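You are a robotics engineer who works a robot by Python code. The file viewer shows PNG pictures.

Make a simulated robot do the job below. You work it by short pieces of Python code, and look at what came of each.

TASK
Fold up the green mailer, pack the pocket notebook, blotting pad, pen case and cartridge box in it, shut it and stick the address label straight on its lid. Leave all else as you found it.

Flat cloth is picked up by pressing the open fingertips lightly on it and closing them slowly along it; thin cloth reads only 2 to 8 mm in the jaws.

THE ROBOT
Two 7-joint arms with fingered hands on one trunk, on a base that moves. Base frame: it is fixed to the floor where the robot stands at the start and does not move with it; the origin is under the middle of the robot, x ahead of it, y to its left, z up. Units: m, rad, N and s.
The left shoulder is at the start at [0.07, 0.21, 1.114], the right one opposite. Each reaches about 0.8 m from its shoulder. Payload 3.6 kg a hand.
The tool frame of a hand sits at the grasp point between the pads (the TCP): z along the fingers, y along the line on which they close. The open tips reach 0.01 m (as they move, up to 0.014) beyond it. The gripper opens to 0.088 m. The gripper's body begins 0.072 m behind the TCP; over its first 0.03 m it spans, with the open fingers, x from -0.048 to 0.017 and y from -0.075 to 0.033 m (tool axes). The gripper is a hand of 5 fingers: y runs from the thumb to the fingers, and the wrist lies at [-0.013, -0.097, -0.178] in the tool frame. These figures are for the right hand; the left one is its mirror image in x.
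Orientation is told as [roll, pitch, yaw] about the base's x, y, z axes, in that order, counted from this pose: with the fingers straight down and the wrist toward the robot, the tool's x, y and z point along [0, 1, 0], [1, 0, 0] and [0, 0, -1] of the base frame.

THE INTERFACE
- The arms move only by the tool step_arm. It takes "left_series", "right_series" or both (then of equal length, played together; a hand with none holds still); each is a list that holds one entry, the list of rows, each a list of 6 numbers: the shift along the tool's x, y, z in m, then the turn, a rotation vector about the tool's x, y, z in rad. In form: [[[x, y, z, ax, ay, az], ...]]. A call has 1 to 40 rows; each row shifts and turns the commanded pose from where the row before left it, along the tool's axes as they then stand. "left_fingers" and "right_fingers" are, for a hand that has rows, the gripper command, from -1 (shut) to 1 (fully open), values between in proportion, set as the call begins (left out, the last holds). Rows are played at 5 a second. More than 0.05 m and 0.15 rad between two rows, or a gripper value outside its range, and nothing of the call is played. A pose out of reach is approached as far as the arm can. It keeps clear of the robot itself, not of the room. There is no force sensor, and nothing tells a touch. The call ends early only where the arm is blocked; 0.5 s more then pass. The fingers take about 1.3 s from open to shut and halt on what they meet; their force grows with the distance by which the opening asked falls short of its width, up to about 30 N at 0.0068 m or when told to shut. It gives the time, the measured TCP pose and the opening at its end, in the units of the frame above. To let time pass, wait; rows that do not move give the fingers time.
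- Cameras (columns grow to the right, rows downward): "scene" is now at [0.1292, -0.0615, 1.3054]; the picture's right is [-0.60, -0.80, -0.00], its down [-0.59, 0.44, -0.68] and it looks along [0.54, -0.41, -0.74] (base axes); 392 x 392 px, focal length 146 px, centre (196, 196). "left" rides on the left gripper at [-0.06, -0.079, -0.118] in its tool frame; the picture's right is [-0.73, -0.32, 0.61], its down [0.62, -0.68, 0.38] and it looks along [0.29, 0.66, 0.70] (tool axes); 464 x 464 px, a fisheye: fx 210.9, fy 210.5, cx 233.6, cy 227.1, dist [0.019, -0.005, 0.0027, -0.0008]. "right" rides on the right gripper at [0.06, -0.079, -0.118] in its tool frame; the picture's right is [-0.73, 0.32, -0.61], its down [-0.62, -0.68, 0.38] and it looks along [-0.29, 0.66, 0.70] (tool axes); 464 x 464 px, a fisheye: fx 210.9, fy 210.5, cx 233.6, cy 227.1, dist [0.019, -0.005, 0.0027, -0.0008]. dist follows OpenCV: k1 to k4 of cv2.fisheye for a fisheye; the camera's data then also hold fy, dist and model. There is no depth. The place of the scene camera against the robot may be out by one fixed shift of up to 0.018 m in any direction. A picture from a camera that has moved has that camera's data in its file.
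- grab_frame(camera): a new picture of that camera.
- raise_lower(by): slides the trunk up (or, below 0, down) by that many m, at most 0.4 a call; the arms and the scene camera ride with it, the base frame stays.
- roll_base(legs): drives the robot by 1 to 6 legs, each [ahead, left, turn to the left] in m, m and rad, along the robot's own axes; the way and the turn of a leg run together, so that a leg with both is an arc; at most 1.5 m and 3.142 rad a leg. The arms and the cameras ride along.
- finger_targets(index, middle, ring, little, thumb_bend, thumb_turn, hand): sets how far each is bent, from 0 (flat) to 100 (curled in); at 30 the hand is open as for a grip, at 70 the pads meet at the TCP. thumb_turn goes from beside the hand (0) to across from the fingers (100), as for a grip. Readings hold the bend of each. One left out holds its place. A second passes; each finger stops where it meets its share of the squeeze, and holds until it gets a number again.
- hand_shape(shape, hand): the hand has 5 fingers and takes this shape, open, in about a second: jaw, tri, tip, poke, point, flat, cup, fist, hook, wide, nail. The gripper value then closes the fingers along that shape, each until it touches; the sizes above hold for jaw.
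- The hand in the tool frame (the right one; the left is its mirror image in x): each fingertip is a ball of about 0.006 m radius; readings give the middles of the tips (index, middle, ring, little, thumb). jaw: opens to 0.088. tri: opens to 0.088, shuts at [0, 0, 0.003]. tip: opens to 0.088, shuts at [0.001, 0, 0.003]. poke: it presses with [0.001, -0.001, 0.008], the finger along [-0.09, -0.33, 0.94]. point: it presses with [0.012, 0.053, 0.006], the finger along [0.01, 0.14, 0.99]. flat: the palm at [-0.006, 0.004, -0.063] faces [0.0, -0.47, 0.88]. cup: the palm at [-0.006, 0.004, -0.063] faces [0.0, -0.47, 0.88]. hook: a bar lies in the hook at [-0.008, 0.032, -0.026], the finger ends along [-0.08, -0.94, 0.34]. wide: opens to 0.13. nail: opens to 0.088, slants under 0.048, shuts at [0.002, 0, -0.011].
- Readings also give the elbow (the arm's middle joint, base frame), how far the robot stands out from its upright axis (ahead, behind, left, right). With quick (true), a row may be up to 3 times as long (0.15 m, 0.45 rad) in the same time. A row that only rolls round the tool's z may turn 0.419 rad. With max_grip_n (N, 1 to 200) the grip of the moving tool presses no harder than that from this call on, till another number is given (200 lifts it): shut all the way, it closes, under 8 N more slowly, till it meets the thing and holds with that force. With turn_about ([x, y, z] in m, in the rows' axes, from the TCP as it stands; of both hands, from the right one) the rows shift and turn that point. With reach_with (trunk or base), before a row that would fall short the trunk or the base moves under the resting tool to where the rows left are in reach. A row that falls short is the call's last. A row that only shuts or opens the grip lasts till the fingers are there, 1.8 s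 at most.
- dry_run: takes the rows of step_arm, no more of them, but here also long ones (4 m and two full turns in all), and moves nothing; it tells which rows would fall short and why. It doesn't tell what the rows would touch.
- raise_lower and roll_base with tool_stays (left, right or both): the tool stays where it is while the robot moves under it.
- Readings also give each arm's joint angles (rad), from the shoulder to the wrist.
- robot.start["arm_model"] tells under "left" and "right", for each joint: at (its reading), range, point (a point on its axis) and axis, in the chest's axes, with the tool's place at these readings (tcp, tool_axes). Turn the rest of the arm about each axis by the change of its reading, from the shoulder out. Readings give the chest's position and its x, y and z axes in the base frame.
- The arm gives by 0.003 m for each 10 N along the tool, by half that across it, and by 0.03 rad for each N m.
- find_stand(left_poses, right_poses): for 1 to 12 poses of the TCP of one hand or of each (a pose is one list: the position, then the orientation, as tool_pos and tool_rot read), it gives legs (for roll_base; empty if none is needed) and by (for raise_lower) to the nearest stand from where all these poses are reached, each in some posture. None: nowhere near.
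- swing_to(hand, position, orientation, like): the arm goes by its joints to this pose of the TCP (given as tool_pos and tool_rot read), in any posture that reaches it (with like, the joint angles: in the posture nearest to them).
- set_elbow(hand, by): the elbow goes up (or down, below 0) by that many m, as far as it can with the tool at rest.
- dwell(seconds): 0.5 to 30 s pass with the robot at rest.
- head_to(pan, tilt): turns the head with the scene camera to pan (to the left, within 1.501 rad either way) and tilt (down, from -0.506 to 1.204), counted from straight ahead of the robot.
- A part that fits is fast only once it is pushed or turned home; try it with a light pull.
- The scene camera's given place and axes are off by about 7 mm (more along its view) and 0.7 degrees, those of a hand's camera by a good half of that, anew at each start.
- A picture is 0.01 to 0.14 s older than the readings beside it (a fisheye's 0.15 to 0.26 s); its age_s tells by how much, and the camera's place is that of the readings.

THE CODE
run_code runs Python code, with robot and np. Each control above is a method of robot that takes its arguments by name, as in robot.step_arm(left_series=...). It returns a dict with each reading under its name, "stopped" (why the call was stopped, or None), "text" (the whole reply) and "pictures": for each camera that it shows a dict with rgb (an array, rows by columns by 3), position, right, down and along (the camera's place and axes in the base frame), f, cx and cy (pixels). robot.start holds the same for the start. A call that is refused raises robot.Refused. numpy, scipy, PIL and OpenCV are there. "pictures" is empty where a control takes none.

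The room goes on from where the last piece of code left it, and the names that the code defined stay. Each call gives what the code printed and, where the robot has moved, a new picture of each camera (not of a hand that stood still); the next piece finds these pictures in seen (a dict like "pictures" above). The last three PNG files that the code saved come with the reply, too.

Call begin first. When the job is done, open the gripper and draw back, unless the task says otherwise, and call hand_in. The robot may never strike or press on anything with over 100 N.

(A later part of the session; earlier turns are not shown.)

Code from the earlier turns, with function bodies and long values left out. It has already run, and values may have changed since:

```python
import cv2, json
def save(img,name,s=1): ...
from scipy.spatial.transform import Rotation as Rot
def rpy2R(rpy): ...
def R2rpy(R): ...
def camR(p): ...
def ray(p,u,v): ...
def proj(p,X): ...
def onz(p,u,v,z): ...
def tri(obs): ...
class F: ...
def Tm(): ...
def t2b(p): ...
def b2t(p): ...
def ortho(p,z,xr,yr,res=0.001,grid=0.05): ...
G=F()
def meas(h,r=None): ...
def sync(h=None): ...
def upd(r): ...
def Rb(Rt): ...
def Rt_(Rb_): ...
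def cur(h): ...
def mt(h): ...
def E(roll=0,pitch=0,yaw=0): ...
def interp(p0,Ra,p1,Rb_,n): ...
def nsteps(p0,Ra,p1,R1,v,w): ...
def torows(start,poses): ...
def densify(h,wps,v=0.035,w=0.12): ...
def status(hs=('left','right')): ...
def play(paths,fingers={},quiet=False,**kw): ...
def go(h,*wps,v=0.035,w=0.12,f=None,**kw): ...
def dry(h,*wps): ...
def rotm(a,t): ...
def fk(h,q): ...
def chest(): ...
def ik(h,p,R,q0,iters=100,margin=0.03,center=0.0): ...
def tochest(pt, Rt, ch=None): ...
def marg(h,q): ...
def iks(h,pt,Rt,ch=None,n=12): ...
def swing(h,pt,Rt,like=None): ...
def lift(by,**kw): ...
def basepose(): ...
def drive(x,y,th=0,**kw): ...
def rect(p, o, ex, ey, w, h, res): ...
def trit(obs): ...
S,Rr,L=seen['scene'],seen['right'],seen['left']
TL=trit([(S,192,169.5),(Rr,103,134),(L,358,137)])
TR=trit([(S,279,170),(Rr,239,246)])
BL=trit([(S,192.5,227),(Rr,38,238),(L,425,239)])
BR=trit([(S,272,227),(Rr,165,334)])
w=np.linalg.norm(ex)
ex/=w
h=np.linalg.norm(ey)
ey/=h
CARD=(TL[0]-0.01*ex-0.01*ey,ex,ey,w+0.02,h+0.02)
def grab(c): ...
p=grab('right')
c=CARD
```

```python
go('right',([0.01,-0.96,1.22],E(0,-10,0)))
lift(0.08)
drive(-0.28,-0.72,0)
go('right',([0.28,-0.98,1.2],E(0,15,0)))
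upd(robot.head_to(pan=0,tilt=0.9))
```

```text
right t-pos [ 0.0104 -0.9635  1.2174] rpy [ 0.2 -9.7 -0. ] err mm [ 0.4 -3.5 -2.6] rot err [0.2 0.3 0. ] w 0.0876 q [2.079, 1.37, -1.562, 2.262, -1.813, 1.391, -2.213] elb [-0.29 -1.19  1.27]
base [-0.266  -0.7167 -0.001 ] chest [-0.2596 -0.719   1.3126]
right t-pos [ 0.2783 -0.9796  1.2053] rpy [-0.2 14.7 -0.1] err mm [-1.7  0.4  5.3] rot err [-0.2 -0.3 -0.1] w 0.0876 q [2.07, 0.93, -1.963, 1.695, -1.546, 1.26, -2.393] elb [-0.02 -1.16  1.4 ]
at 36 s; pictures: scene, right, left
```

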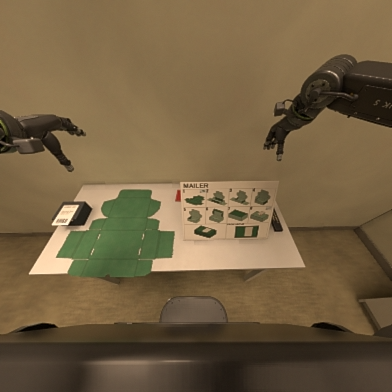

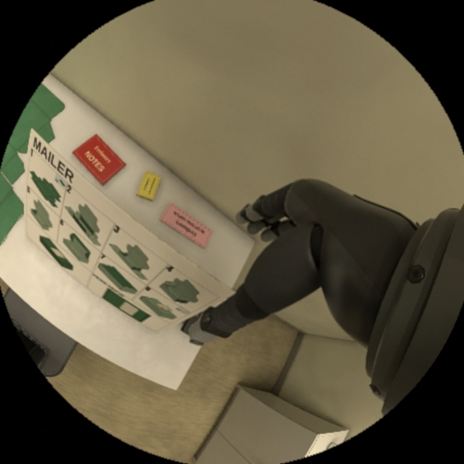

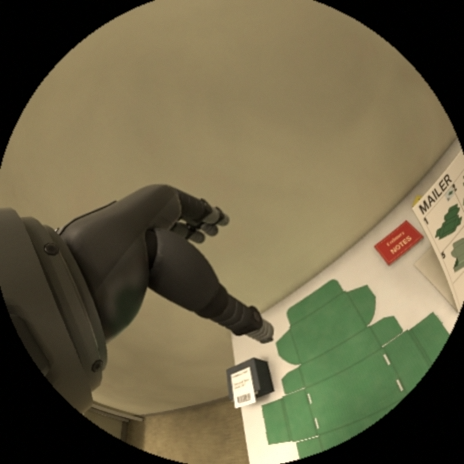

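```python
V3=dict(seen)
ortho(V3['right'],0.80,(0.1,0.56),(-1.25,-0.55),0.0006,0.05).save('a.png')
upd(robot.dwell(seconds=1)); status(); print(b2t(G.r['chest position']))
go('right',([0.28,-0.98,1.2],None)); print(b2t(G.r['chest position']))
go('right',([0.30,-1.12,1.2],None)); print(b2t(G.r['chest position']))
V4=grab('right');ortho(V4,0.80,(0.1,0.56),(-1.25,-0.55),0.0006,0.05).save('b.png')
```

```text
left t-pos [ 0.1811 -0.4382  1.279 ] rpy [  0.2 -19.9  -0.1] err mm [-3.5  1.4  0.4] rot err [-0.  -0.1  0.1] w 0.0874 q [2.241, 1.482, -1.822, 2.438, -2.047, 1.236, -2.1] elb [-0.15 -0.21  1.34]
right t-pos [ 0.2787 -0.9777  1.2047] rpy [-0.2 14.7 -0.1] err mm [-1.3  2.3  4.7] rot err [-0.2 -0.3 -0.1] w 0.0876 q [2.068, 0.929, -1.965, 1.695, -1.548, 1.258, -2.391] elb [-0.01 -1.16  1.4 ]
[-0.2675 -0.7171  1.3129]
right t-pos [ 0.2789 -0.9778  1.2047] rpy [-0.2 14.7 -0.1] err mm [-1.1  2.2  4.7] rot err [-0.2 -0.3 -0.1] w 0.0876 q [2.068, 0.929, -1.965, 1.693, -1.548, 1.258, -2.391] elb [-0.01 -1.16  1.4 ]
[-0.2674 -0.7172  1.3129]
right t-pos [ 0.2979 -1.1183  1.204 ] rpy [ 0.1 14.6 -0.1] err mm [-2.1  1.7  4. ] rot err [ 0.1 -0.4 -0.1] w 0.0876 q [2.053, 1.065, -1.984, 1.388, -1.464, 1.25, -2.843] elb [-0.04 -1.18  1.38]
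[-0.2661 -0.7171  1.3092]
at 39 s; pictures: scene, right, a.png, b.png
```

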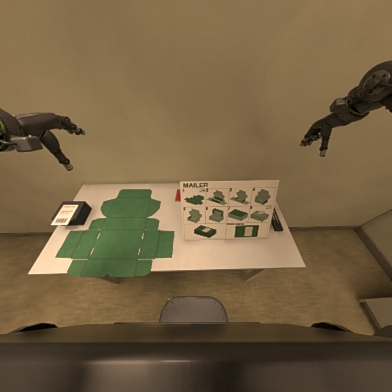

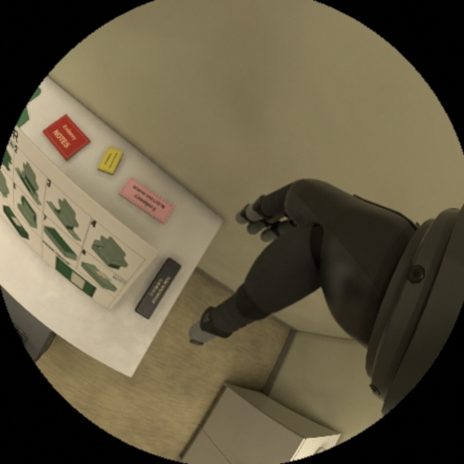

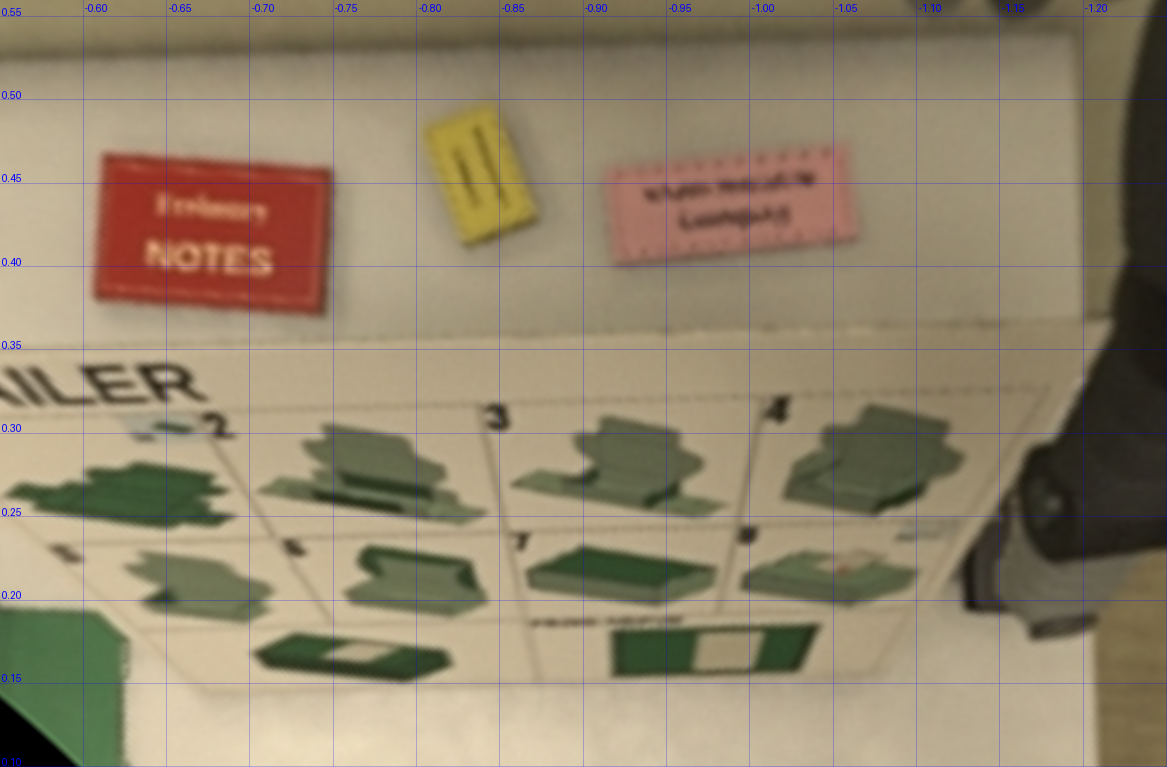

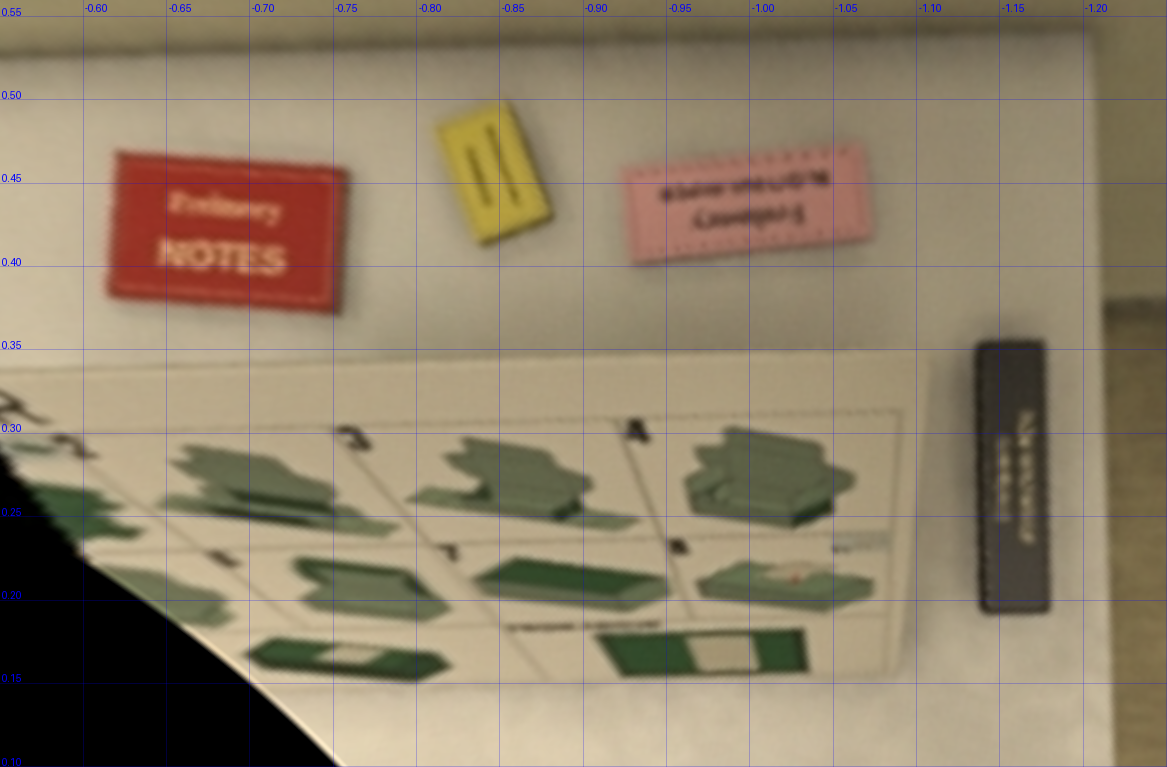

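```python
sync()
go('right',([0.17,-0.98,1.27],E(0,-10,0)))
drive(-0.36,-0.35,0)
upd(robot.dwell(seconds=1.0)); sync(); print(basepose(), b2t(G.r['chest position']))
status()
```

```text
right t-pos [ 0.1683 -0.98    1.2681] rpy [ -0.  -10.1   0. ] err mm [-1.7  0.  -1.9] rot err [ 0.  -0.1  0. ] w 0.0876 q [2.286, 1.382, -1.861, 2.403, -1.885, 1.323, -2.08] elb [-0.13 -1.22  1.36]
base [-0.3624 -0.3377 -0.006 ] chest [-0.3593 -0.3364  1.3128]
(np.float64(-0.3624005860864809), np.float64(-0.33774929341772886), -0.006000000000000005) [-0.3586 -0.3379  1.3129]
left t-pos [ 0.0917 -0.0615  1.2801] rpy [  0.1 -19.8  -0.6] err mm [0. 0. 0.] rot err [0. 0. 0.] w 0.0874 q [2.239, 1.48, -1.824, 2.436, -2.049, 1.232, -2.1] elb [-0.24  0.17  1.34]
right t-pos [ 0.0733 -0.6042  1.2673] rpy [  0.1 -10.1  -0.4] err mm [0. 0. 0.] rot err [0. 0. 0.] w 0.0876 q [2.286, 1.382, -1.859, 2.402, -1.881, 1.323, -2.084] elb [-0.22 -0.85  1.36]
at 45 s; pictures: scene, right, left
```

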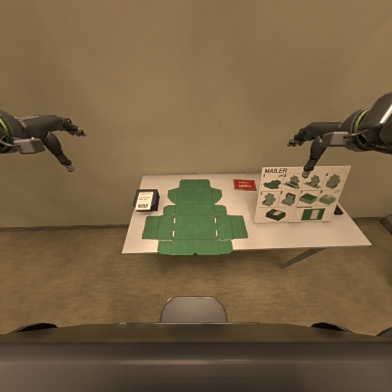

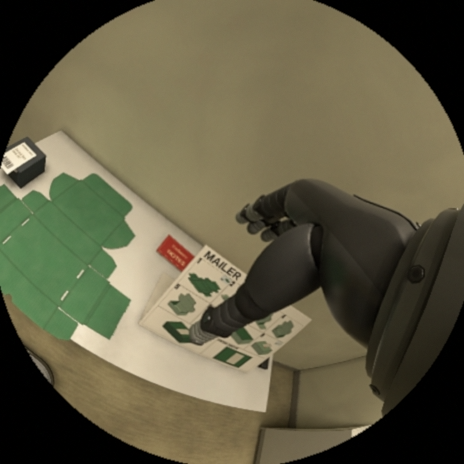

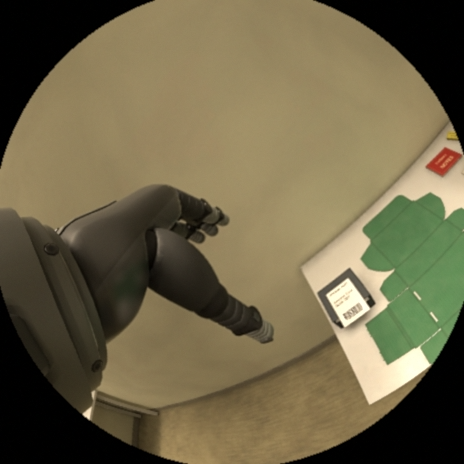

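```python
lift(-0.08); upd(robot.dwell(seconds=0.6)); sync()
CAL=[]
def snap(c):
    p=grab(c); p=dict(p); p['cam']=c
    if c!='scene': p['tool']=meas(c)
    p['head']=G.r['head pan, tilt']; p['chest']=chest()
    return p
for h,s in (('right',-1),('left',1)):
    yc=-0.35
    for (x,dy,z,ro,pi,ya) in [(0.08,0.16,1.05,0,15,0),(0.05,0.08,0.95,0,15,0),(0.2,0.12,1.0,0,30,0),(0.12,0.18,1.0,0,10,-35),(0.10,0.02,1.02,0,20,25),(0.05,0.15,0.93,20,0,-40)]:
        go(h,([x,yc+s*dy,z],E(-s*ro,pi,s*ya)))
        upd(robot.dwell(seconds=0.5)); sync(h)
        CAL.append(snap(h))
    go(h,([0.08,yc+s*0.25,1.15],E(0,0,0)))
CAL.append(snap('scene'))
save(np.vstack([np.hstack([p['rgb'] for p in CAL[i:i+3]]) for i in (0,3)]),'a.png')
save(np.vstack([np.hstack([p['rgb'] for p in CAL[i:i+3]]) for i in (6,9)]),'b.png')
```

```text
right t-pos [ 0.0768 -0.5119  1.0495] rpy [-0.2 14.7 -0.2] err mm [-3.2 -1.9 -0.5] rot err [-0.2 -0.3 -0.1] w 0.0876 q [1.963, 0.932, -1.983, 2.218, -1.827, 1.246, -1.824] elb [-0.1  -0.78  1.3 ]
right t-pos [ 0.0488 -0.4266  0.948 ] rpy [ 0.1 15.3 -0.1] err mm [-1.2  3.4 -2. ] rot err [ 0.1  0.3 -0.1] w 0.0876 q [1.719, 0.625, -2.047, 2.197, -2.114, 1.21, -1.429] elb [-0.03 -0.71  1.26]
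right t-pos [ 0.1994 -0.4714  0.9998] rpy [ 0.1 29.9  0.3] err mm [-0.6 -1.4 -0.2] rot err [ 0.1 -0.1  0.2] w 0.0876 q [1.745, 0.49, -1.948, 1.374, -1.45, 1.23, -2.306] elb [-0.01 -0.67  1.27]
right t-pos [ 0.1242 -0.5305  1.0021] rpy [-0.1 10.  35.1] err mm [ 4.2 -0.5  2.1] rot err [-0.1 -0.1  0.1] w 0.0876 q [1.805, 1.002, -1.983, 2.004, -1.751, 0.888, -2.695] elb [-0.11 -0.79  1.27]
right t-pos [ 0.1021 -0.3683  1.0204] rpy [  0.   20.1 -25. ] err mm [2.1 1.7 0.4] rot err [ 0.   0.1 -0. ] w 0.0876 q [1.97, 0.321, -2.07, 1.866, -1.59, 1.218, -1.211] elb [-0.01 -0.62  1.34]
right t-pos [ 0.0473 -0.5025  0.9299] rpy [20.1  0.1 39.8] err mm [-2.7 -2.5 -0.1] rot err [-0.   0.1 -0.2] w 0.0876 q [1.693, 1.138, -2.217, 2.101, -1.585, 0.377, -2.906] elb [-0.14 -0.82  1.23]
right t-pos [ 0.0815 -0.598   1.1506] rpy [ 0.2 -0.1 -0.1] err mm [1.5 2.  0.6] rot err [ 0.2 -0.1 -0.1] w 0.0876 q [2.241, 1.288, -1.936, 2.3, -1.798, 1.307, -2.103] elb [-0.2  -0.84  1.29]
left t-pos [ 0.0777 -0.1886  1.0492] rpy [ 0.2 14.9 -0.1] err mm [-2.3  1.4 -0.8] rot err [ 0.2 -0.1 -0.1] w 0.0874 q [2.004, 0.871, -2.005, 2.217, -1.799, 1.241, -1.758] elb [-0.08  0.09  1.31]
left t-pos [ 0.0488 -0.2714  0.9475] rpy [-0.1 15.1 -0.1] err mm [-1.2 -1.4 -2.5] rot err [-0.1  0.1 -0. ] w 0.0874 q [1.749, 0.557, -2.059, 2.185, -2.091, 1.211, -1.361] elb [-0.01  0.01  1.26]
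left t-pos [ 0.2055 -0.2331  1.0023] rpy [ 0.  30.4 -0.1] err mm [ 5.5 -3.1  2.3] rot err [ 0.   0.4 -0.1] w 0.0874 q [1.768, 0.431, -1.972, 1.333, -1.407, 1.232, -2.272] elb [-0.   -0.03  1.27]
left t-pos [ 0.117  -0.1677  1.0019] rpy [ -0.1   9.7 -35.1] err mm [-3.   2.3  1.9] rot err [-0.2 -0.1 -0. ] w 0.0874 q [1.845, 0.984, -2.014, 2.059, -1.787, 0.888, -2.592] elb [-0.1   0.11  1.27]
left t-pos [ 0.1    -0.3279  1.0176] rpy [ 0.2 19.9 25. ] err mm [-0.   2.1 -2.4] rot err [ 0.2  0.  -0. ] w 0.0874 q [2.0, 0.272, -2.082, 1.854, -1.552, 1.21, -1.176] elb [-0.01 -0.07  1.34]
left t-pos [ 0.052  -0.2018  0.9322] rpy [-20.1   0.  -40.2] err mm [ 2.  -1.8  2.2] rot err [-0.   0.  -0.2] w 0.0874 q [1.723, 1.082, -2.229, 2.129, -1.737, 0.37, -2.686] elb [-0.12  0.13  1.23]
left t-pos [ 0.0766 -0.1008  1.1485] rpy [-0.1 -0.2 -0.1] err mm [-3.4 -0.8 -1.5] rot err [-0.1 -0.2 -0.1] w 0.0874 q [2.25, 1.255, -1.927, 2.342, -1.799, 1.333, -2.018] elb [-0.18  0.16  1.3 ]
at 83 s; pictures: scene, right, left, a.png, b.png
```

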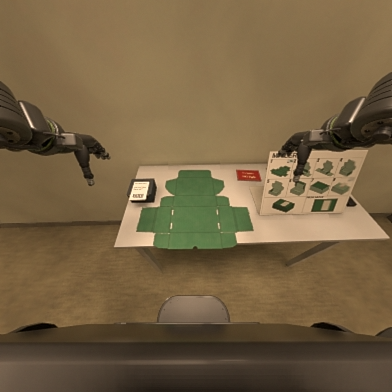

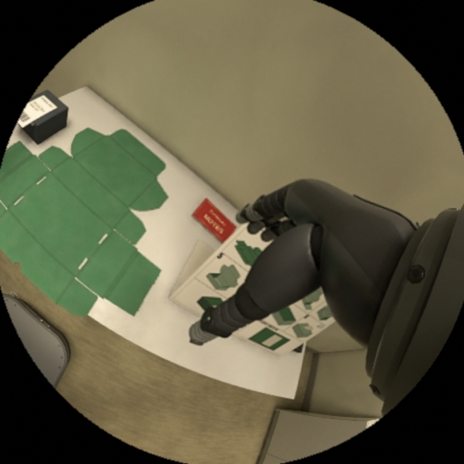

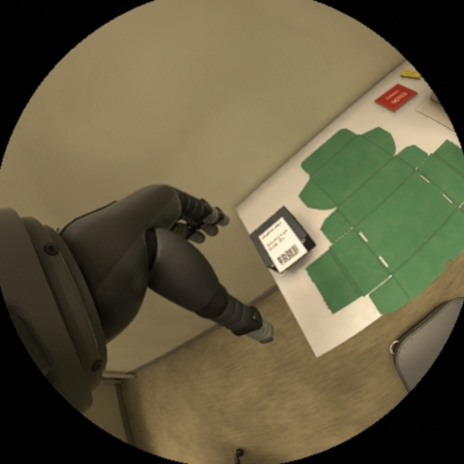

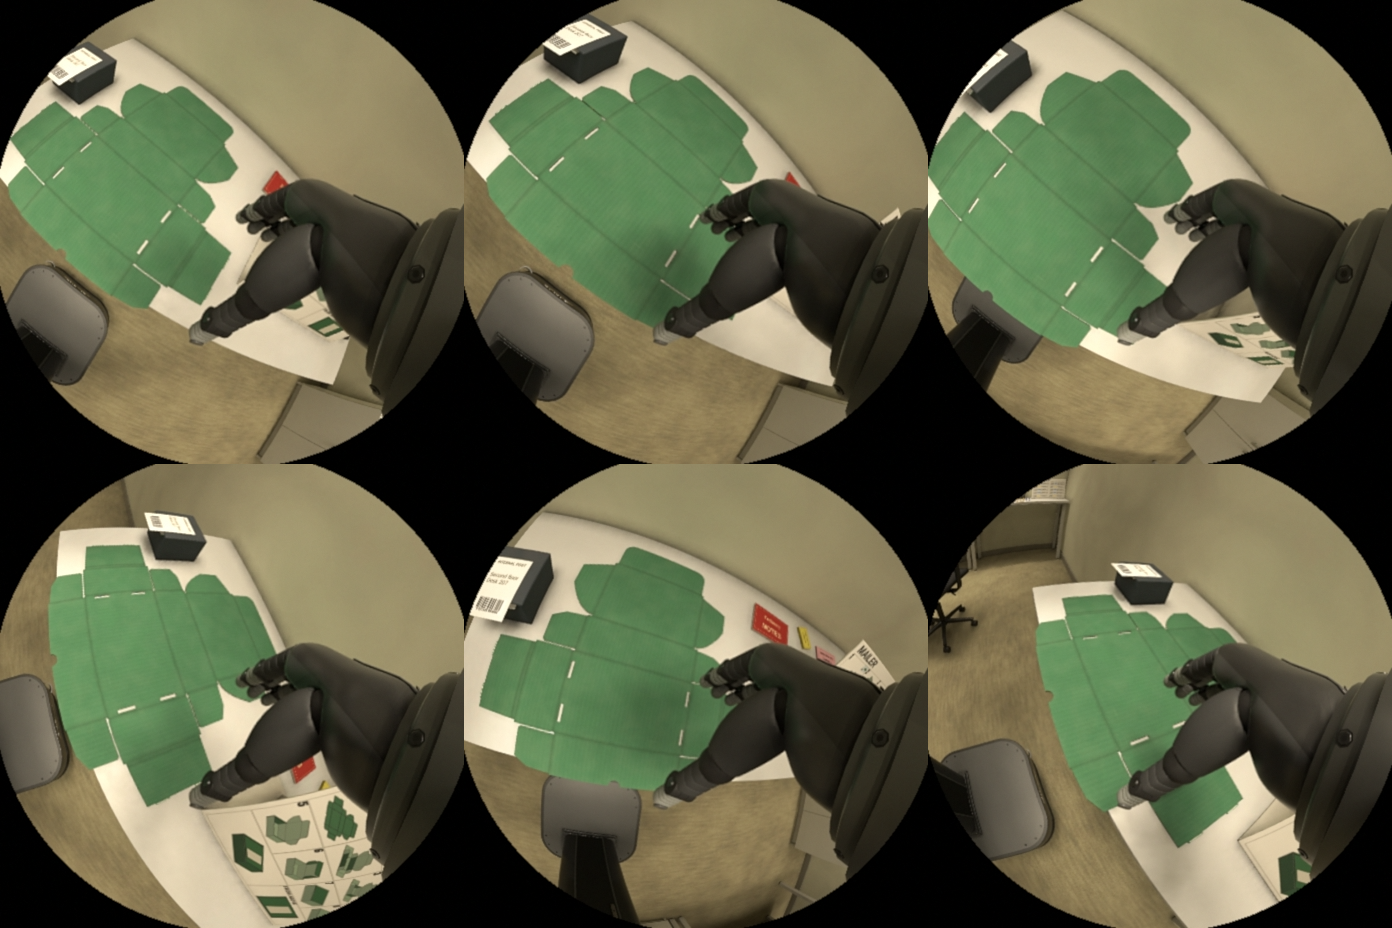

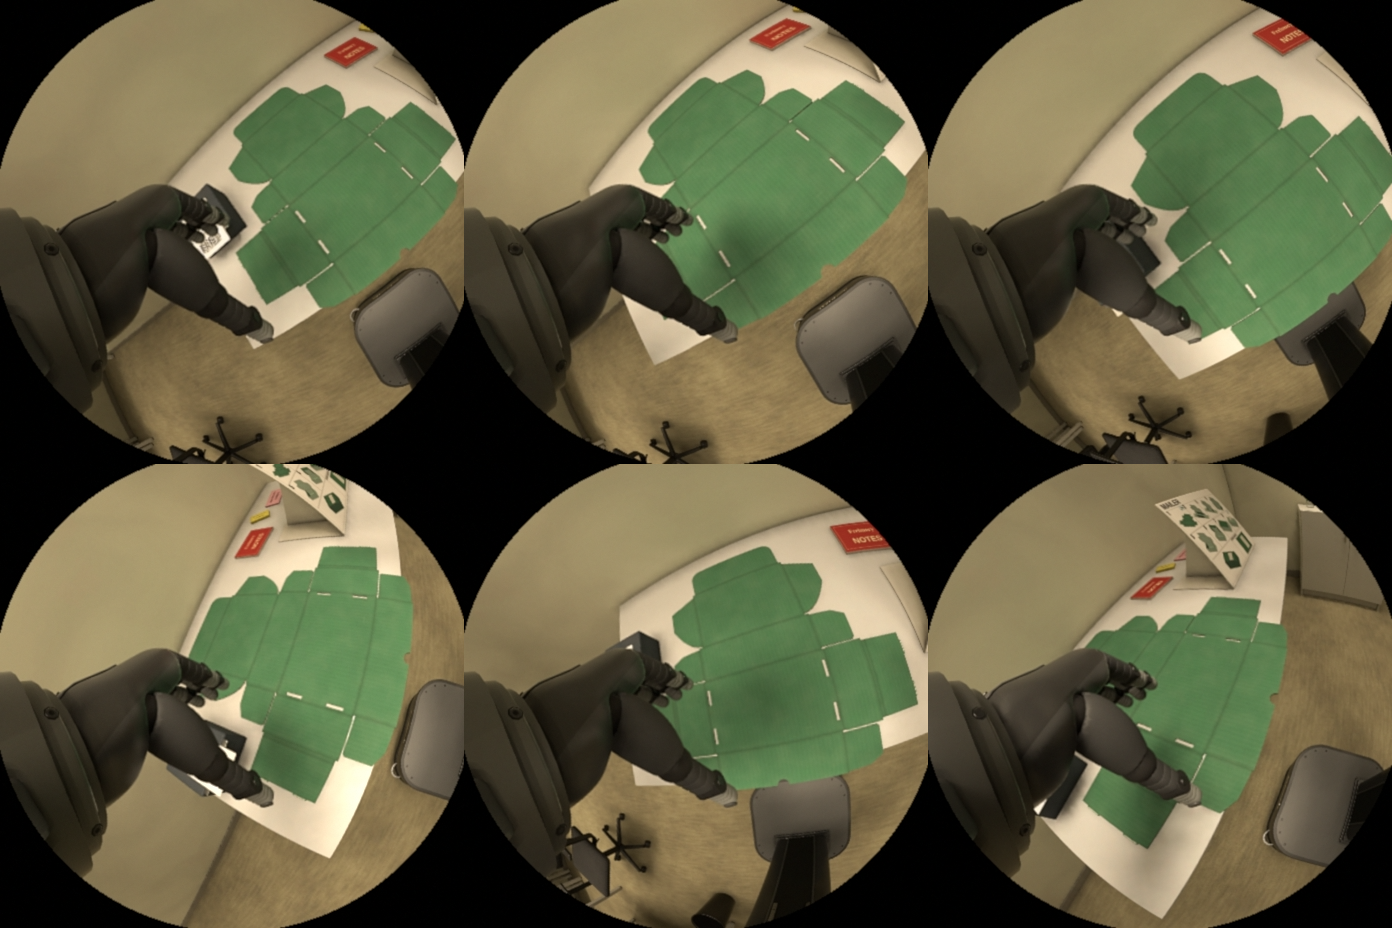

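```python
from scipy.optimize import least_squares
CC={'left':np.zeros(6),'right':np.zeros(6),'scene':np.zeros(6)}
def corr(p,cc=None):
    cc=CC[p['cam']] if cc is None else cc
    R=camR(p); q=dict(p); Rn=R@Rot.from_rotvec(cc[3:]).as_matrix()
    q['position']=np.array(p['position'])+R@cc[:3]; q['right'],q['down'],q['along']=Rn.T
    return q
def orth0(p,z,x0,y0,n,res):
    a=(np.arange(n)-(n-1)/2)*res
    Y,X=np.meshgrid(y0-a,x0-a)
    uv=proj(p,t2b(np.stack([X.ravel(),Y.ravel(),np.full(X.size,z)],1))).astype(np.float32).reshape(n,n,2)
    return cv2.remap(p['rgb'],uv[...,0],uv[...,1],cv2.INTER_CUBIC)
def feat(img):
    f=img.astype(np.float32); return f[...,0]/ (cv2.GaussianBlur(f[...,1],(0,0),40)+1)
ortho(CAL[2],0.79,(-0.05,0.52),(-0.66,-0.04),0.0006,0.05).save('a.png')
ortho(CAL[8],0.79,(-0.05,0.52),(-0.66,-0.04),0.0006,0.05).save('b.png')
```

```text
at 83 s; pictures: a.png, b.png
```

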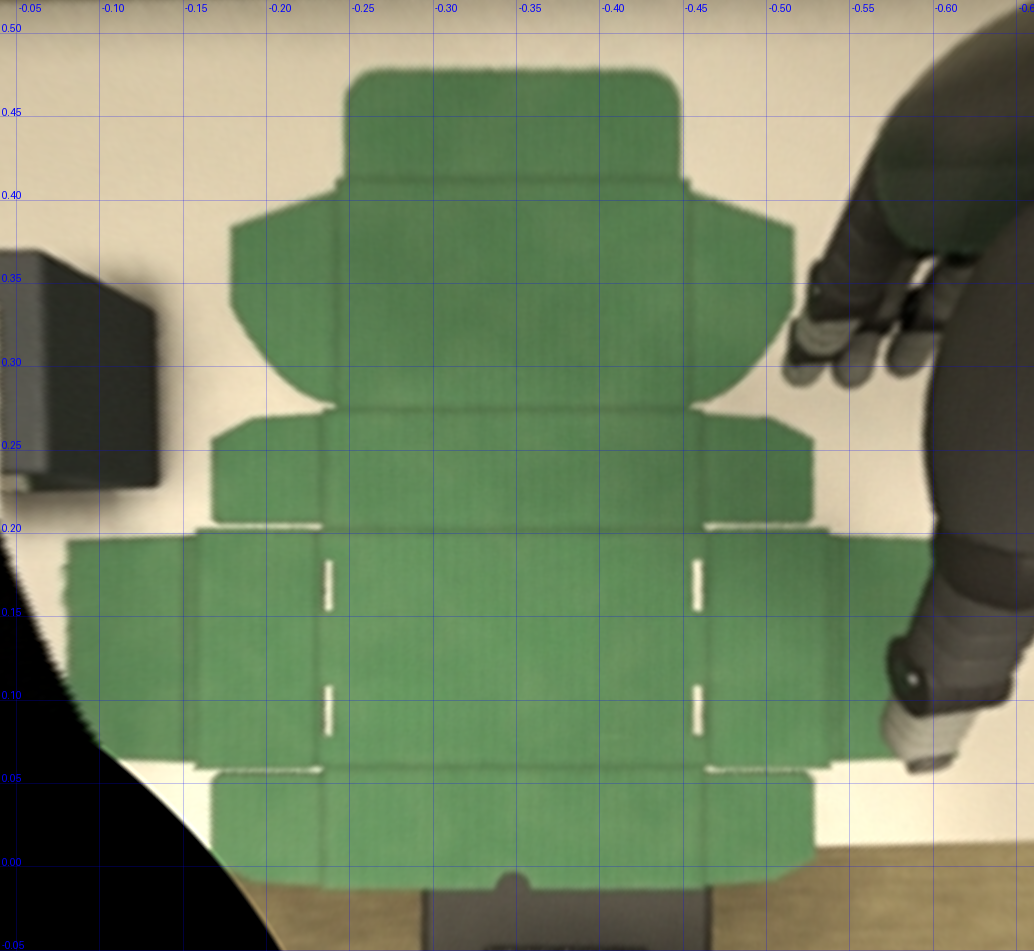

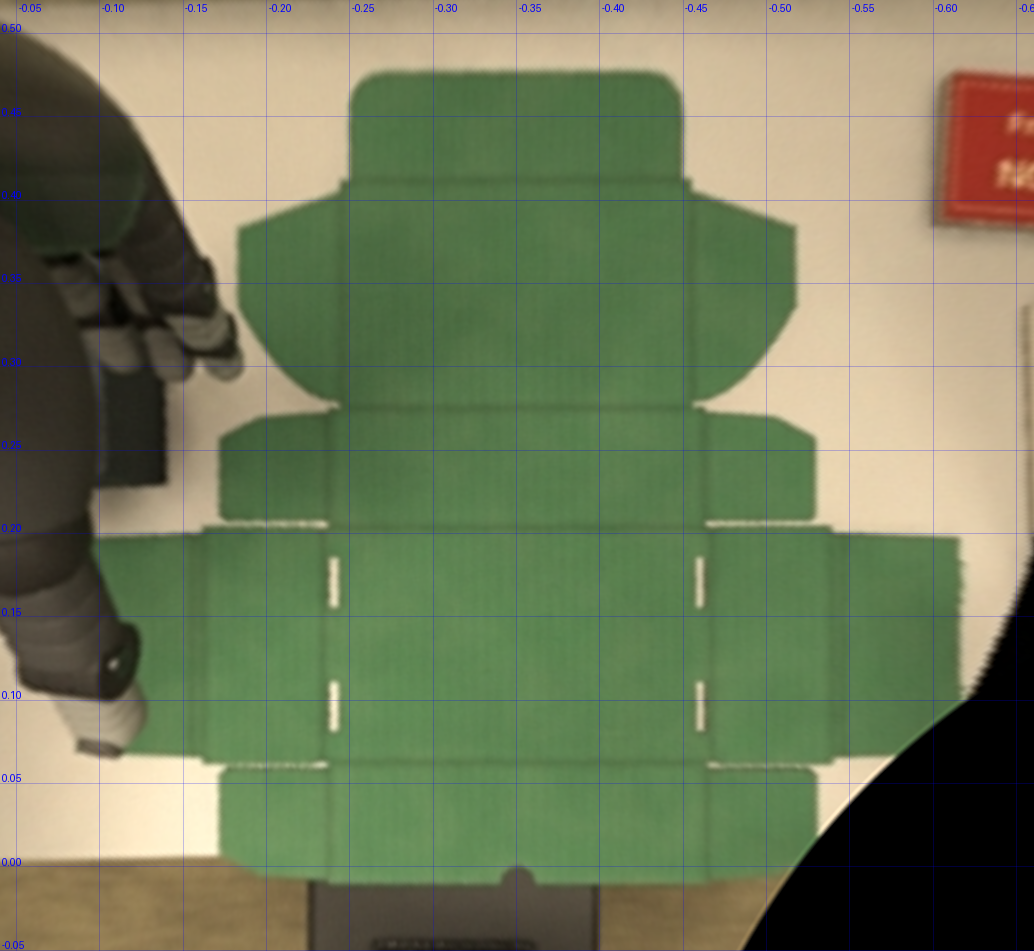

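```python
FP=[(0.169,-0.238),(0.094,-0.238),(0.169,-0.459),(0.094,-0.459),(0.47,-0.255),(0.47,-0.44),(0.385,-0.182),(0.385,-0.515),(0.265,-0.178),(0.265,-0.52),(0.275,-0.232),(0.275,-0.466),(0.198,-0.615),(0.196,-0.082),(0.066,-0.615),(0.066,-0.082),(0.06,-0.165),(0.06,-0.532),(0.203,-0.165),(0.203,-0.532),(-0.008,-0.349),(0.405,-0.24),(0.405,-0.455)]
def gf(img):
    f=img.astype(np.float32); return (f[...,1]-f[...,0])/(f[...,1]+10)
def lum(img): return img[...,0].astype(np.float32)
def clean(p,x,y,z):
    uv=proj(p,t2b([x,y,z]))[0]
    if p['cam']!='scene' and np.hypot(uv[0]-232,uv[1]-232)>215: return False
    im=orth0(p,z,x,y,41,0.001); return im.max(2).min()>85
def gather(z,res=0.0005):
    obs=[]
    for j,(x,y) in enumerate(FP):
        ref=None
        for k in ([8,2,3,9] if y<-0.35 else [2,8,9,3]):
            if clean(corr(CAL[k]),x,y,z): ref=k;break
        if ref is None: continue
        ft=gf if j==20 else lum
        T=ft(orth0(corr(CAL[ref]),z,x,y,81,res))
        for k,p in enumerate(CAL):
            q=corr(p)
            if not clean(q,x,y,z): continue
            m=50 if p['cam']=='scene' else 24
            I=ft(orth0(q,z,x,y,81+2*m,res))
            M=cv2.matchTemplate(I,T,cv2.TM_CCOEFF_NORMED); _,s,_,loc=cv2.minMaxLoc(M)
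            if s<0.85 or min(loc)==0 or max(loc)==2*m: continue
            X=[x-(loc[1]-m)*res,y-(loc[0]-m)*res,z]
            obs.append((k,j,proj(q,t2b(X))[0]))
    return obs
z0=0.79
for it in range(2):
    obs=gather(z0); print(len(obs))
    def res_(v):
        cc={'left':v[0:6],'right':v[6:12],'scene':v[12:18]}; z=v[18]; pts=v[19:19+2*len(FP)].reshape(-1,2); dv=v[19+2*len(FP):].reshape(-1,6)
        qs=[corr(p,cc[p['cam']]+dv[k]) for k,p in enumerate(CAL)]
        out=[]
        for k in range(len(CAL)):
            o=[a for a in obs if a[0]==k]
            if not o: continue
            X=t2b(np.c_[pts[[a[1] for a in o]],np.full(len(o),z)])
            out.append(((proj(qs[k],X)-np.array([a[2] for a in o]))/0.3).ravel())
        out+= [v[0:3]/0.004,v[3:6]/0.007,v[6:9]/0.004,v[9:12]/0.007,v[12:15]/0.012,v[15:18]/0.012,(pts-np.array(FP)).ravel()/0.05,(dv[:,:3]/0.0006).ravel(),(dv[:,3:]/0.002).ravel()]
        return np.concatenate(out)
    v0=np.r_[CC['left'],CC['right'],CC['scene'],z0,np.ravel(FP),np.zeros(6*len(CAL))]
    s=least_squares(res_,v0,loss='soft_l1',x_scale=0.001)
    v=s.x; CC.update(left=v[0:6],right=v[6:12],scene=v[12:18]); z0=v[18]
    print(CC,z0,np.std(s.fun[:2*len(obs)])*0.3)
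print(v[19+2*len(FP):].reshape(-1,6)*1000)
print(v[19:19+2*len(FP)].reshape(-1,2)[:4])
```

```text
208
{'left': array([ 0.0018, -0.0003, -0.001 , -0.0004, -0.0035, -0.0002]), 'right': array([ 0.0022,  0.0009,  0.0027, -0.0006,  0.005 ,  0.0015]), 'scene': array([ 0.0118,  0.0045, -0.0013, -0.0059,  0.005 , -0.0033])} 0.781900716543544 0.23996723195658437
214
{'left': array([ 0.0016, -0.0003, -0.0011,  0.0006, -0.0032,  0.0002]), 'right': array([ 0.0024,  0.0008,  0.0025, -0.0011,  0.0053,  0.002 ]), 'scene': array([ 0.0109,  0.0047, -0.0012, -0.0051,  0.0062, -0.0029])} 0.7821666555526825 0.1448146811945498
[[ 0.3228 -0.387   0.1326  0.606   0.4451  0.1883]
 [-0.0642 -0.2424  0.2675 -0.1415  0.3088  0.4495]
 [-0.1282  0.3447  0.1847 -1.2056 -0.8393 -1.3331]
 [ 0.3166 -0.1268 -0.5987  1.7318  1.1812  0.7853]
 [-0.0895  0.2708 -0.1036 -0.522  -0.3999 -0.6397]
 [-0.2629  0.1503  0.0237 -0.3044 -0.2459  0.5382]
 [ 0.0977 -0.5087  0.884   0.5509 -0.0298 -0.155 ]
 [ 0.2652  0.295   0.4491 -2.2794  0.2486 -0.314 ]
 [-0.5364  0.2124 -0.334   0.6513 -0.7266  0.9432]
 [ 0.0438 -0.2695 -0.4306  2.3914 -0.0809 -0.0088]
 [ 0.2509  0.0609 -0.0926 -0.5805  1.8267 -0.236 ]
 [-0.1891  0.1031 -0.1503 -0.5958 -1.2167 -0.1302]
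 [ 0.0202  0.011  -0.003  -0.1305  0.1544 -0.0785]]
[[ 0.1681 -0.2386]
 [ 0.0932 -0.2387]
 [ 0.1688 -0.4587]
 [ 0.0937 -0.4585]]
at 83 s; pictures: none, as the robot has not moved
```

```python
def merged(ps,z,xr,yr,res,grid=0.05):
    st=[]
    for p in ps:
        im=np.array(ortho(corr(p),z,xr,yr,res,0)).astype(np.float32); bad=cv2.dilate((im.max(2)<70).astype(np.uint8),np.ones((25,25)))>0
        im[bad]=np.nan; st.append(im)
    import warnings
    with warnings.catch_warnings():
        warnings.simplefilter('ignore'); m=np.nan_to_num(np.nanmedian(st,0))
    return m.astype(np.uint8)
m=merged([CAL[i] for i in (1,2,4,7,8,10,3,9)],0.782,(-0.03,0.55),(-0.65,-0.05),0.0005)
save(np.clip((m.astype(float)-60)*1.6,0,255).astype(np.uint8),'a.png')
g=m[...,1].astype(float)
from scipy.signal import find_peaks
from scipy.ndimage import gaussian_filter1d as g1
def rowprof(x0,x1): return g[int((0.55-x1)/0.0005):int((0.55-x0)/0.0005)].mean(0)
def colprof(y0,y1): return g[:,int((-0.05-y1)/0.0005):int((-0.05-y0)/0.0005)].mean(1)
for nm,pr,o in [('base row',rowprof(0.115,0.145),-0.05),('back row',rowprof(0.215,0.25),-0.05),('front row',rowprof(0.015,0.05),-0.05),('lid row',rowprof(0.345,0.375),-0.05),('tuck row',rowprof(0.42,0.45),-0.05),('col L',colprof(-0.32,-0.28),0.55),('col R',colprof(-0.42,-0.38),0.55),('col side',colprof(-0.52,-0.48),0.55),('col in',colprof(-0.6,-0.56),0.55)]:
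    pk,_=find_peaks(-g1(pr,1.5),prominence=3); d=np.abs(np.gradient(g1(pr,1.5))); e,_=find_peaks(d,height=4)
    print(nm,'creases',o-pk*0.0005,'edges',o-e*0.0005)
save(CAL[4]['rgb'][60:180,0:120],'b.png',7)
save(CAL[1]['rgb'][0:110,60:190],'c.png',7)
```

```text
base row creases [-0.084  -0.152  -0.159  -0.232  -0.295  -0.372  -0.4715 -0.5245 -0.5515 -0.619 ] edges [-0.08  -0.623]
back row creases [-0.0735 -0.097  -0.1715 -0.235  -0.263  -0.4675 -0.5315] edges [-0.052  -0.0675 -0.0875 -0.0945 -0.1405 -0.1675 -0.535 ]
front row creases [-0.236  -0.277  -0.3385 -0.393  -0.4315 -0.468  -0.4915 -0.5285 -0.607 ] edges [-0.1675 -0.535 ]
lid row creases [-0.073  -0.0895 -0.1835 -0.2435 -0.2765 -0.459  -0.519 ] edges [-0.057  -0.0635 -0.0685 -0.0875 -0.1795 -0.5235]
tuck row creases [-0.172  -0.253  -0.303  -0.4495 -0.641 ] edges [-0.249 -0.454 -0.609]
col L creases [0.538  0.479  0.419  0.278  0.205  0.1215 0.06  ] edges [ 0.487  -0.0135]
col R creases [0.5405 0.479  0.4195 0.2795 0.2415 0.2055 0.0605] edges [0.487]
col side creases [0.543  0.388  0.2105 0.2015 0.0545] edges [0.274  0.0595 0.0565]
col in creases [0.545  0.1965 0.1475 0.003 ] edges [0.2    0.064  0.0115]
at 83 s; pictures: a.png, b.png, c.png
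```

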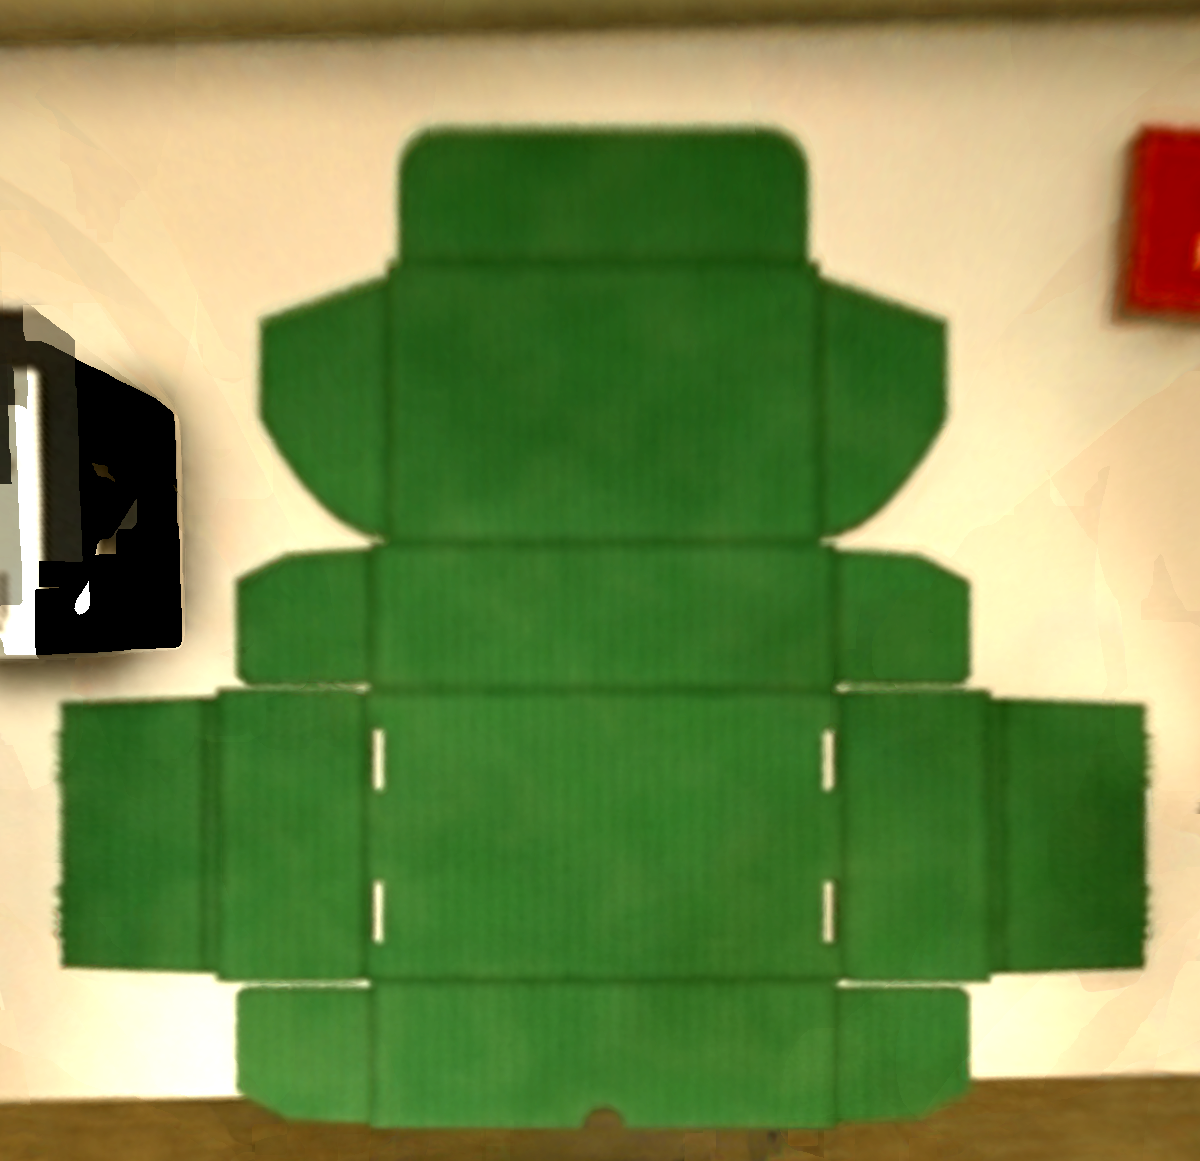

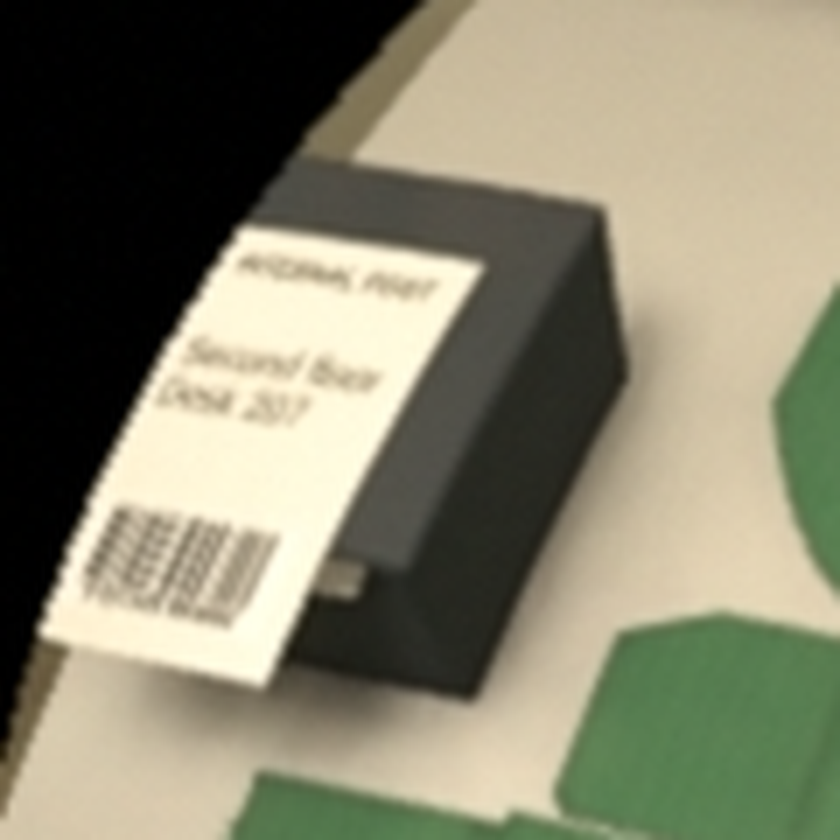

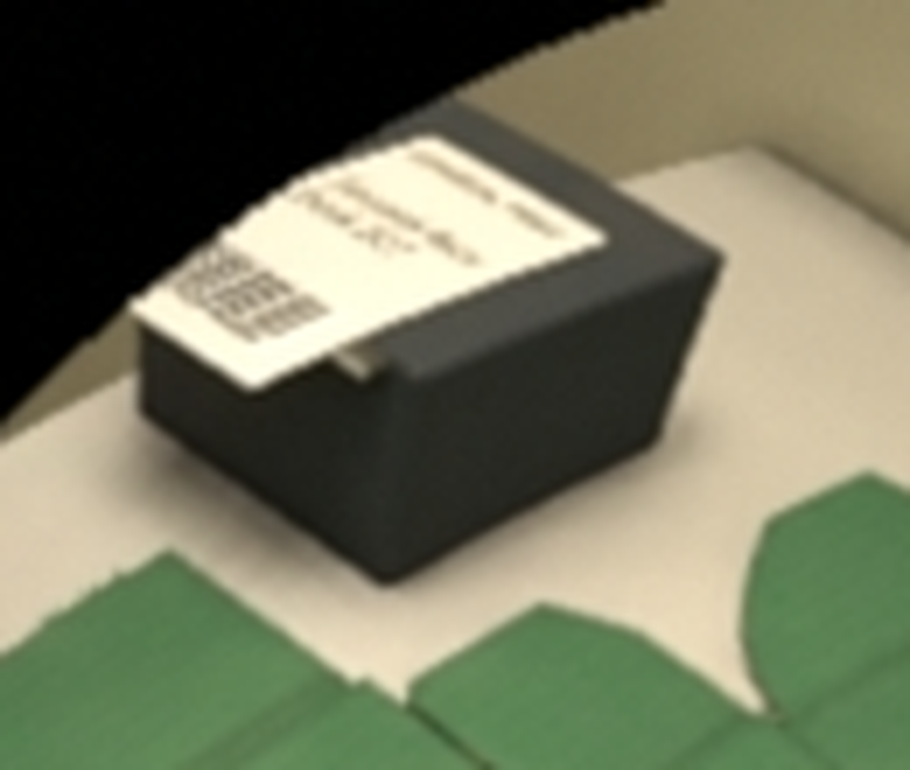

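```python
TZ=0.780
def tips(h): return np.array(G.r[h+'_fingertips'])
def ft(h,**kw): return upd(robot.finger_targets(hand=h,**kw))
def shape(h,s): return upd(robot.hand_shape(shape=s,hand=h))
sync()
go('right',([0.10,-0.47,1.08],E(0,0,0))); go('left',([0.06,-0.22,1.06],E(0,-10,-30)))
ims=[]
for s in ['jaw','point','poke','flat','hook','nail','tip','wide','fist']:
    shape('right',s); print(s,G.r['right_bend'],G.r['right_grip_width'],'\n',tips('right').tolist())
    ims.append(grab('left')['rgb'][0:232,232:464])
save(np.vstack([np.hstack(ims[i:i+3]) for i in (0,3,6)]),'a.png',2)
shape('right','jaw')
FT=[]
for b in [0,15,30,45,60,70,85,100]:
    ft('right',index=b,middle=b,ring=b,little=b,thumb_bend=0,thumb_turn=0); FT.append((b,tips('right'))); print(b,G.r['right_bend'],tips('right')[:4].tolist())
ft('right',index=0,middle=0,ring=0,little=0)
for tt in [0,50,100]:
    for tb in [0,30,70,100]:
        ft('right',thumb_bend=tb,thumb_turn=tt); print(tt,tb,tips('right')[4])
shape('right','jaw')
```

```text
right t-pos [ 0.097  -0.4684  1.0806] rpy [ 0.   0.  -0.1] err mm [-3.   1.6  0.6] rot err [ 0.   0.  -0.1] w 0.0876 q [2.086, 0.799, -2.023, 2.292, -2.023, 1.23, -1.555] elb [-0.09 -0.75  1.34]
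left t-pos [ 0.062  -0.2187  1.0629] rpy [ -0.1  -9.7 -29.7] err mm [2.  1.3 2.9] rot err [0.1 0.3 0.3] w 0.0874 q [1.962, 1.082, -2.018, 2.498, -2.304, 0.925, -1.944] elb [-0.13  0.13  1.28]
jaw [30.0, 30.0, 30.0, 30.0, 30.0, 97.0] 0.0876 
 [[0.0049, 0.0487, 0.0029], [-0.0086, 0.0499, 0.0032], [-0.0231, 0.0503, 0.0], [-0.0364, 0.0475, -0.0155], [0.0003, -0.0498, 0.0017]]
point [24.0, 98.0, 96.0, 95.0, 97.0, 57.0] 0.0001 
 [[0.0118, 0.0579, -0.0016], [-0.0085, -0.0064, -0.0469], [-0.0207, -0.0092, -0.0482], [-0.0307, -0.0099, -0.0511], [0.0157, 0.0283, -0.0235]]
poke [67.0, 90.0, 93.0, 91.0, 100.0, 94.0] 0.0001 
 [[0.0008, 0.0044, 0.0048], [-0.0064, -0.0032, -0.0345], [-0.021, -0.0063, -0.0427], [-0.033, -0.0063, -0.0458], [0.0094, 0.0015, -0.0329]]
flat [1.0, 1.0, 6.0, 16.0, 74.0, 12.0] 0.0001 
 [[0.0085, 0.0803, -0.0178], [-0.0091, 0.0868, -0.0127], [-0.027, 0.0759, -0.0139], [-0.0472, 0.0547, -0.0233], [0.037, 0.0468, -0.0395]]
hook [58.0, 51.0, 53.0, 62.0, 34.0, 13.0] 0.0403 
 [[0.0069, 0.0293, -0.0139], [-0.0089, 0.0315, -0.0084], [-0.0243, 0.0288, -0.011], [-0.0395, 0.0218, -0.0236], [0.0404, 0.0418, -0.0348]]
nail [31.0, 90.0, 92.0, 93.0, 33.0, 91.0] 0.079 
 [[0.0014, 0.0489, 0.0023], [-0.0075, -0.0024, -0.0361], [-0.0211, -0.0052, -0.0424], [-0.0321, -0.0068, -0.049], [0.0067, -0.0458, 0.0032]]
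tip [30.0, 93.0, 95.0, 96.0, 30.0, 97.0] 0.0878 
 [[0.0006, 0.0486, 0.0014], [-0.0074, -0.0033, -0.04], [-0.0211, -0.0065, -0.0456], [-0.0308, -0.0066, -0.0511], [-0.0005, -0.0507, 0.0009]]
wide [13.0, 17.0, 16.0, 13.0, 0.0, 100.0] 0.1271 
 [[0.0059, 0.0692, -0.0118], [-0.0104, 0.069, -0.0097], [-0.024, 0.0674, -0.0108], [-0.0393, 0.0591, -0.0258], [-0.0007, -0.07, -0.0119]]
fist [97.0, 98.0, 97.0, 95.0, 88.0, 62.0] 0.0002 
 [[0.005, -0.0053, -0.0451], [-0.0084, -0.0054, -0.0454], [-0.0211, -0.0085, -0.0487], [-0.0304, -0.0084, -0.0494], [0.0191, 0.0168, -0.0172]]
0 [0.0, 0.0, 1.0, 0.0, 5.0, 46.0] [[0.01, 0.0809, -0.0207], [-0.0099, 0.0884, -0.016], [-0.0273, 0.0821, -0.0203], [-0.0451, 0.0649, -0.0307]]
15 [14.0, 5.0, 15.0, 13.0, 0.0, 4.0] [[0.0067, 0.0668, -0.0064], [-0.0087, 0.0807, -0.0068], [-0.025, 0.068, -0.0084], [-0.04, 0.057, -0.0228]]
30 [30.0, 12.0, 30.0, 30.0, 0.0, 6.0] [[0.0056, 0.0499, 0.0022], [-0.0091, 0.0711, -0.0006], [-0.0228, 0.0515, -0.0004], [-0.0359, 0.0476, -0.0163]]
45 [45.0, 27.0, 45.0, 44.0, 0.0, 6.0] [[0.0056, 0.033, 0.0035], [-0.0101, 0.0523, 0.0065], [-0.0224, 0.0344, -0.0001], [-0.0357, 0.0357, -0.0115]]
60 [59.0, 60.0, 60.0, 54.0, 0.0, 4.0] [[0.0047, 0.017, 0.0043], [-0.0097, 0.0164, 0.0032], [-0.0234, 0.0175, 0.0003], [-0.0368, 0.0249, -0.0093]]
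70 [70.0, 70.0, 70.0, 69.0, 0.0, 4.0] [[0.0046, 0.0059, 0.0029], [-0.0099, 0.0061, 0.0034], [-0.023, 0.0071, 0.0], [-0.0343, 0.0101, -0.0095]]
85 [80.0, 84.0, 84.0, 83.0, 0.0, 4.0] [[0.0039, -0.0114, -0.0123], [-0.008, -0.0104, -0.0214], [-0.0205, -0.0129, -0.0239], [-0.0305, -0.0124, -0.0273]]
100 [93.0, 100.0, 100.0, 96.0, 0.0, 4.0] [[0.004, -0.0131, -0.0379], [-0.0079, -0.0061, -0.047], [-0.0212, -0.0087, -0.0533], [-0.0272, -0.012, -0.0512]]
0 0 [ 0.0902 -0.0402 -0.0751]
0 30 [ 0.0905 -0.0243 -0.068 ]
0 70 [ 0.0772  0.0115 -0.0498]
0 100 [ 0.0327  0.036  -0.0438]
50 0 [ 0.0631 -0.0597 -0.0278]
50 30 [ 0.0606 -0.0466 -0.0174]
50 70 [ 0.0527 -0.0142 -0.0091]
50 100 [ 0.0281  0.0322 -0.0338]
100 0 [ 0.0527 -0.0627 -0.0203]
100 30 [ 0.001  -0.0495  0.0007]
100 70 [-0.0013 -0.0113  0.004 ]
100 100 [ 0.0077  0.0218 -0.0133]
at 125 s; pictures: scene, right, left, a.png
```

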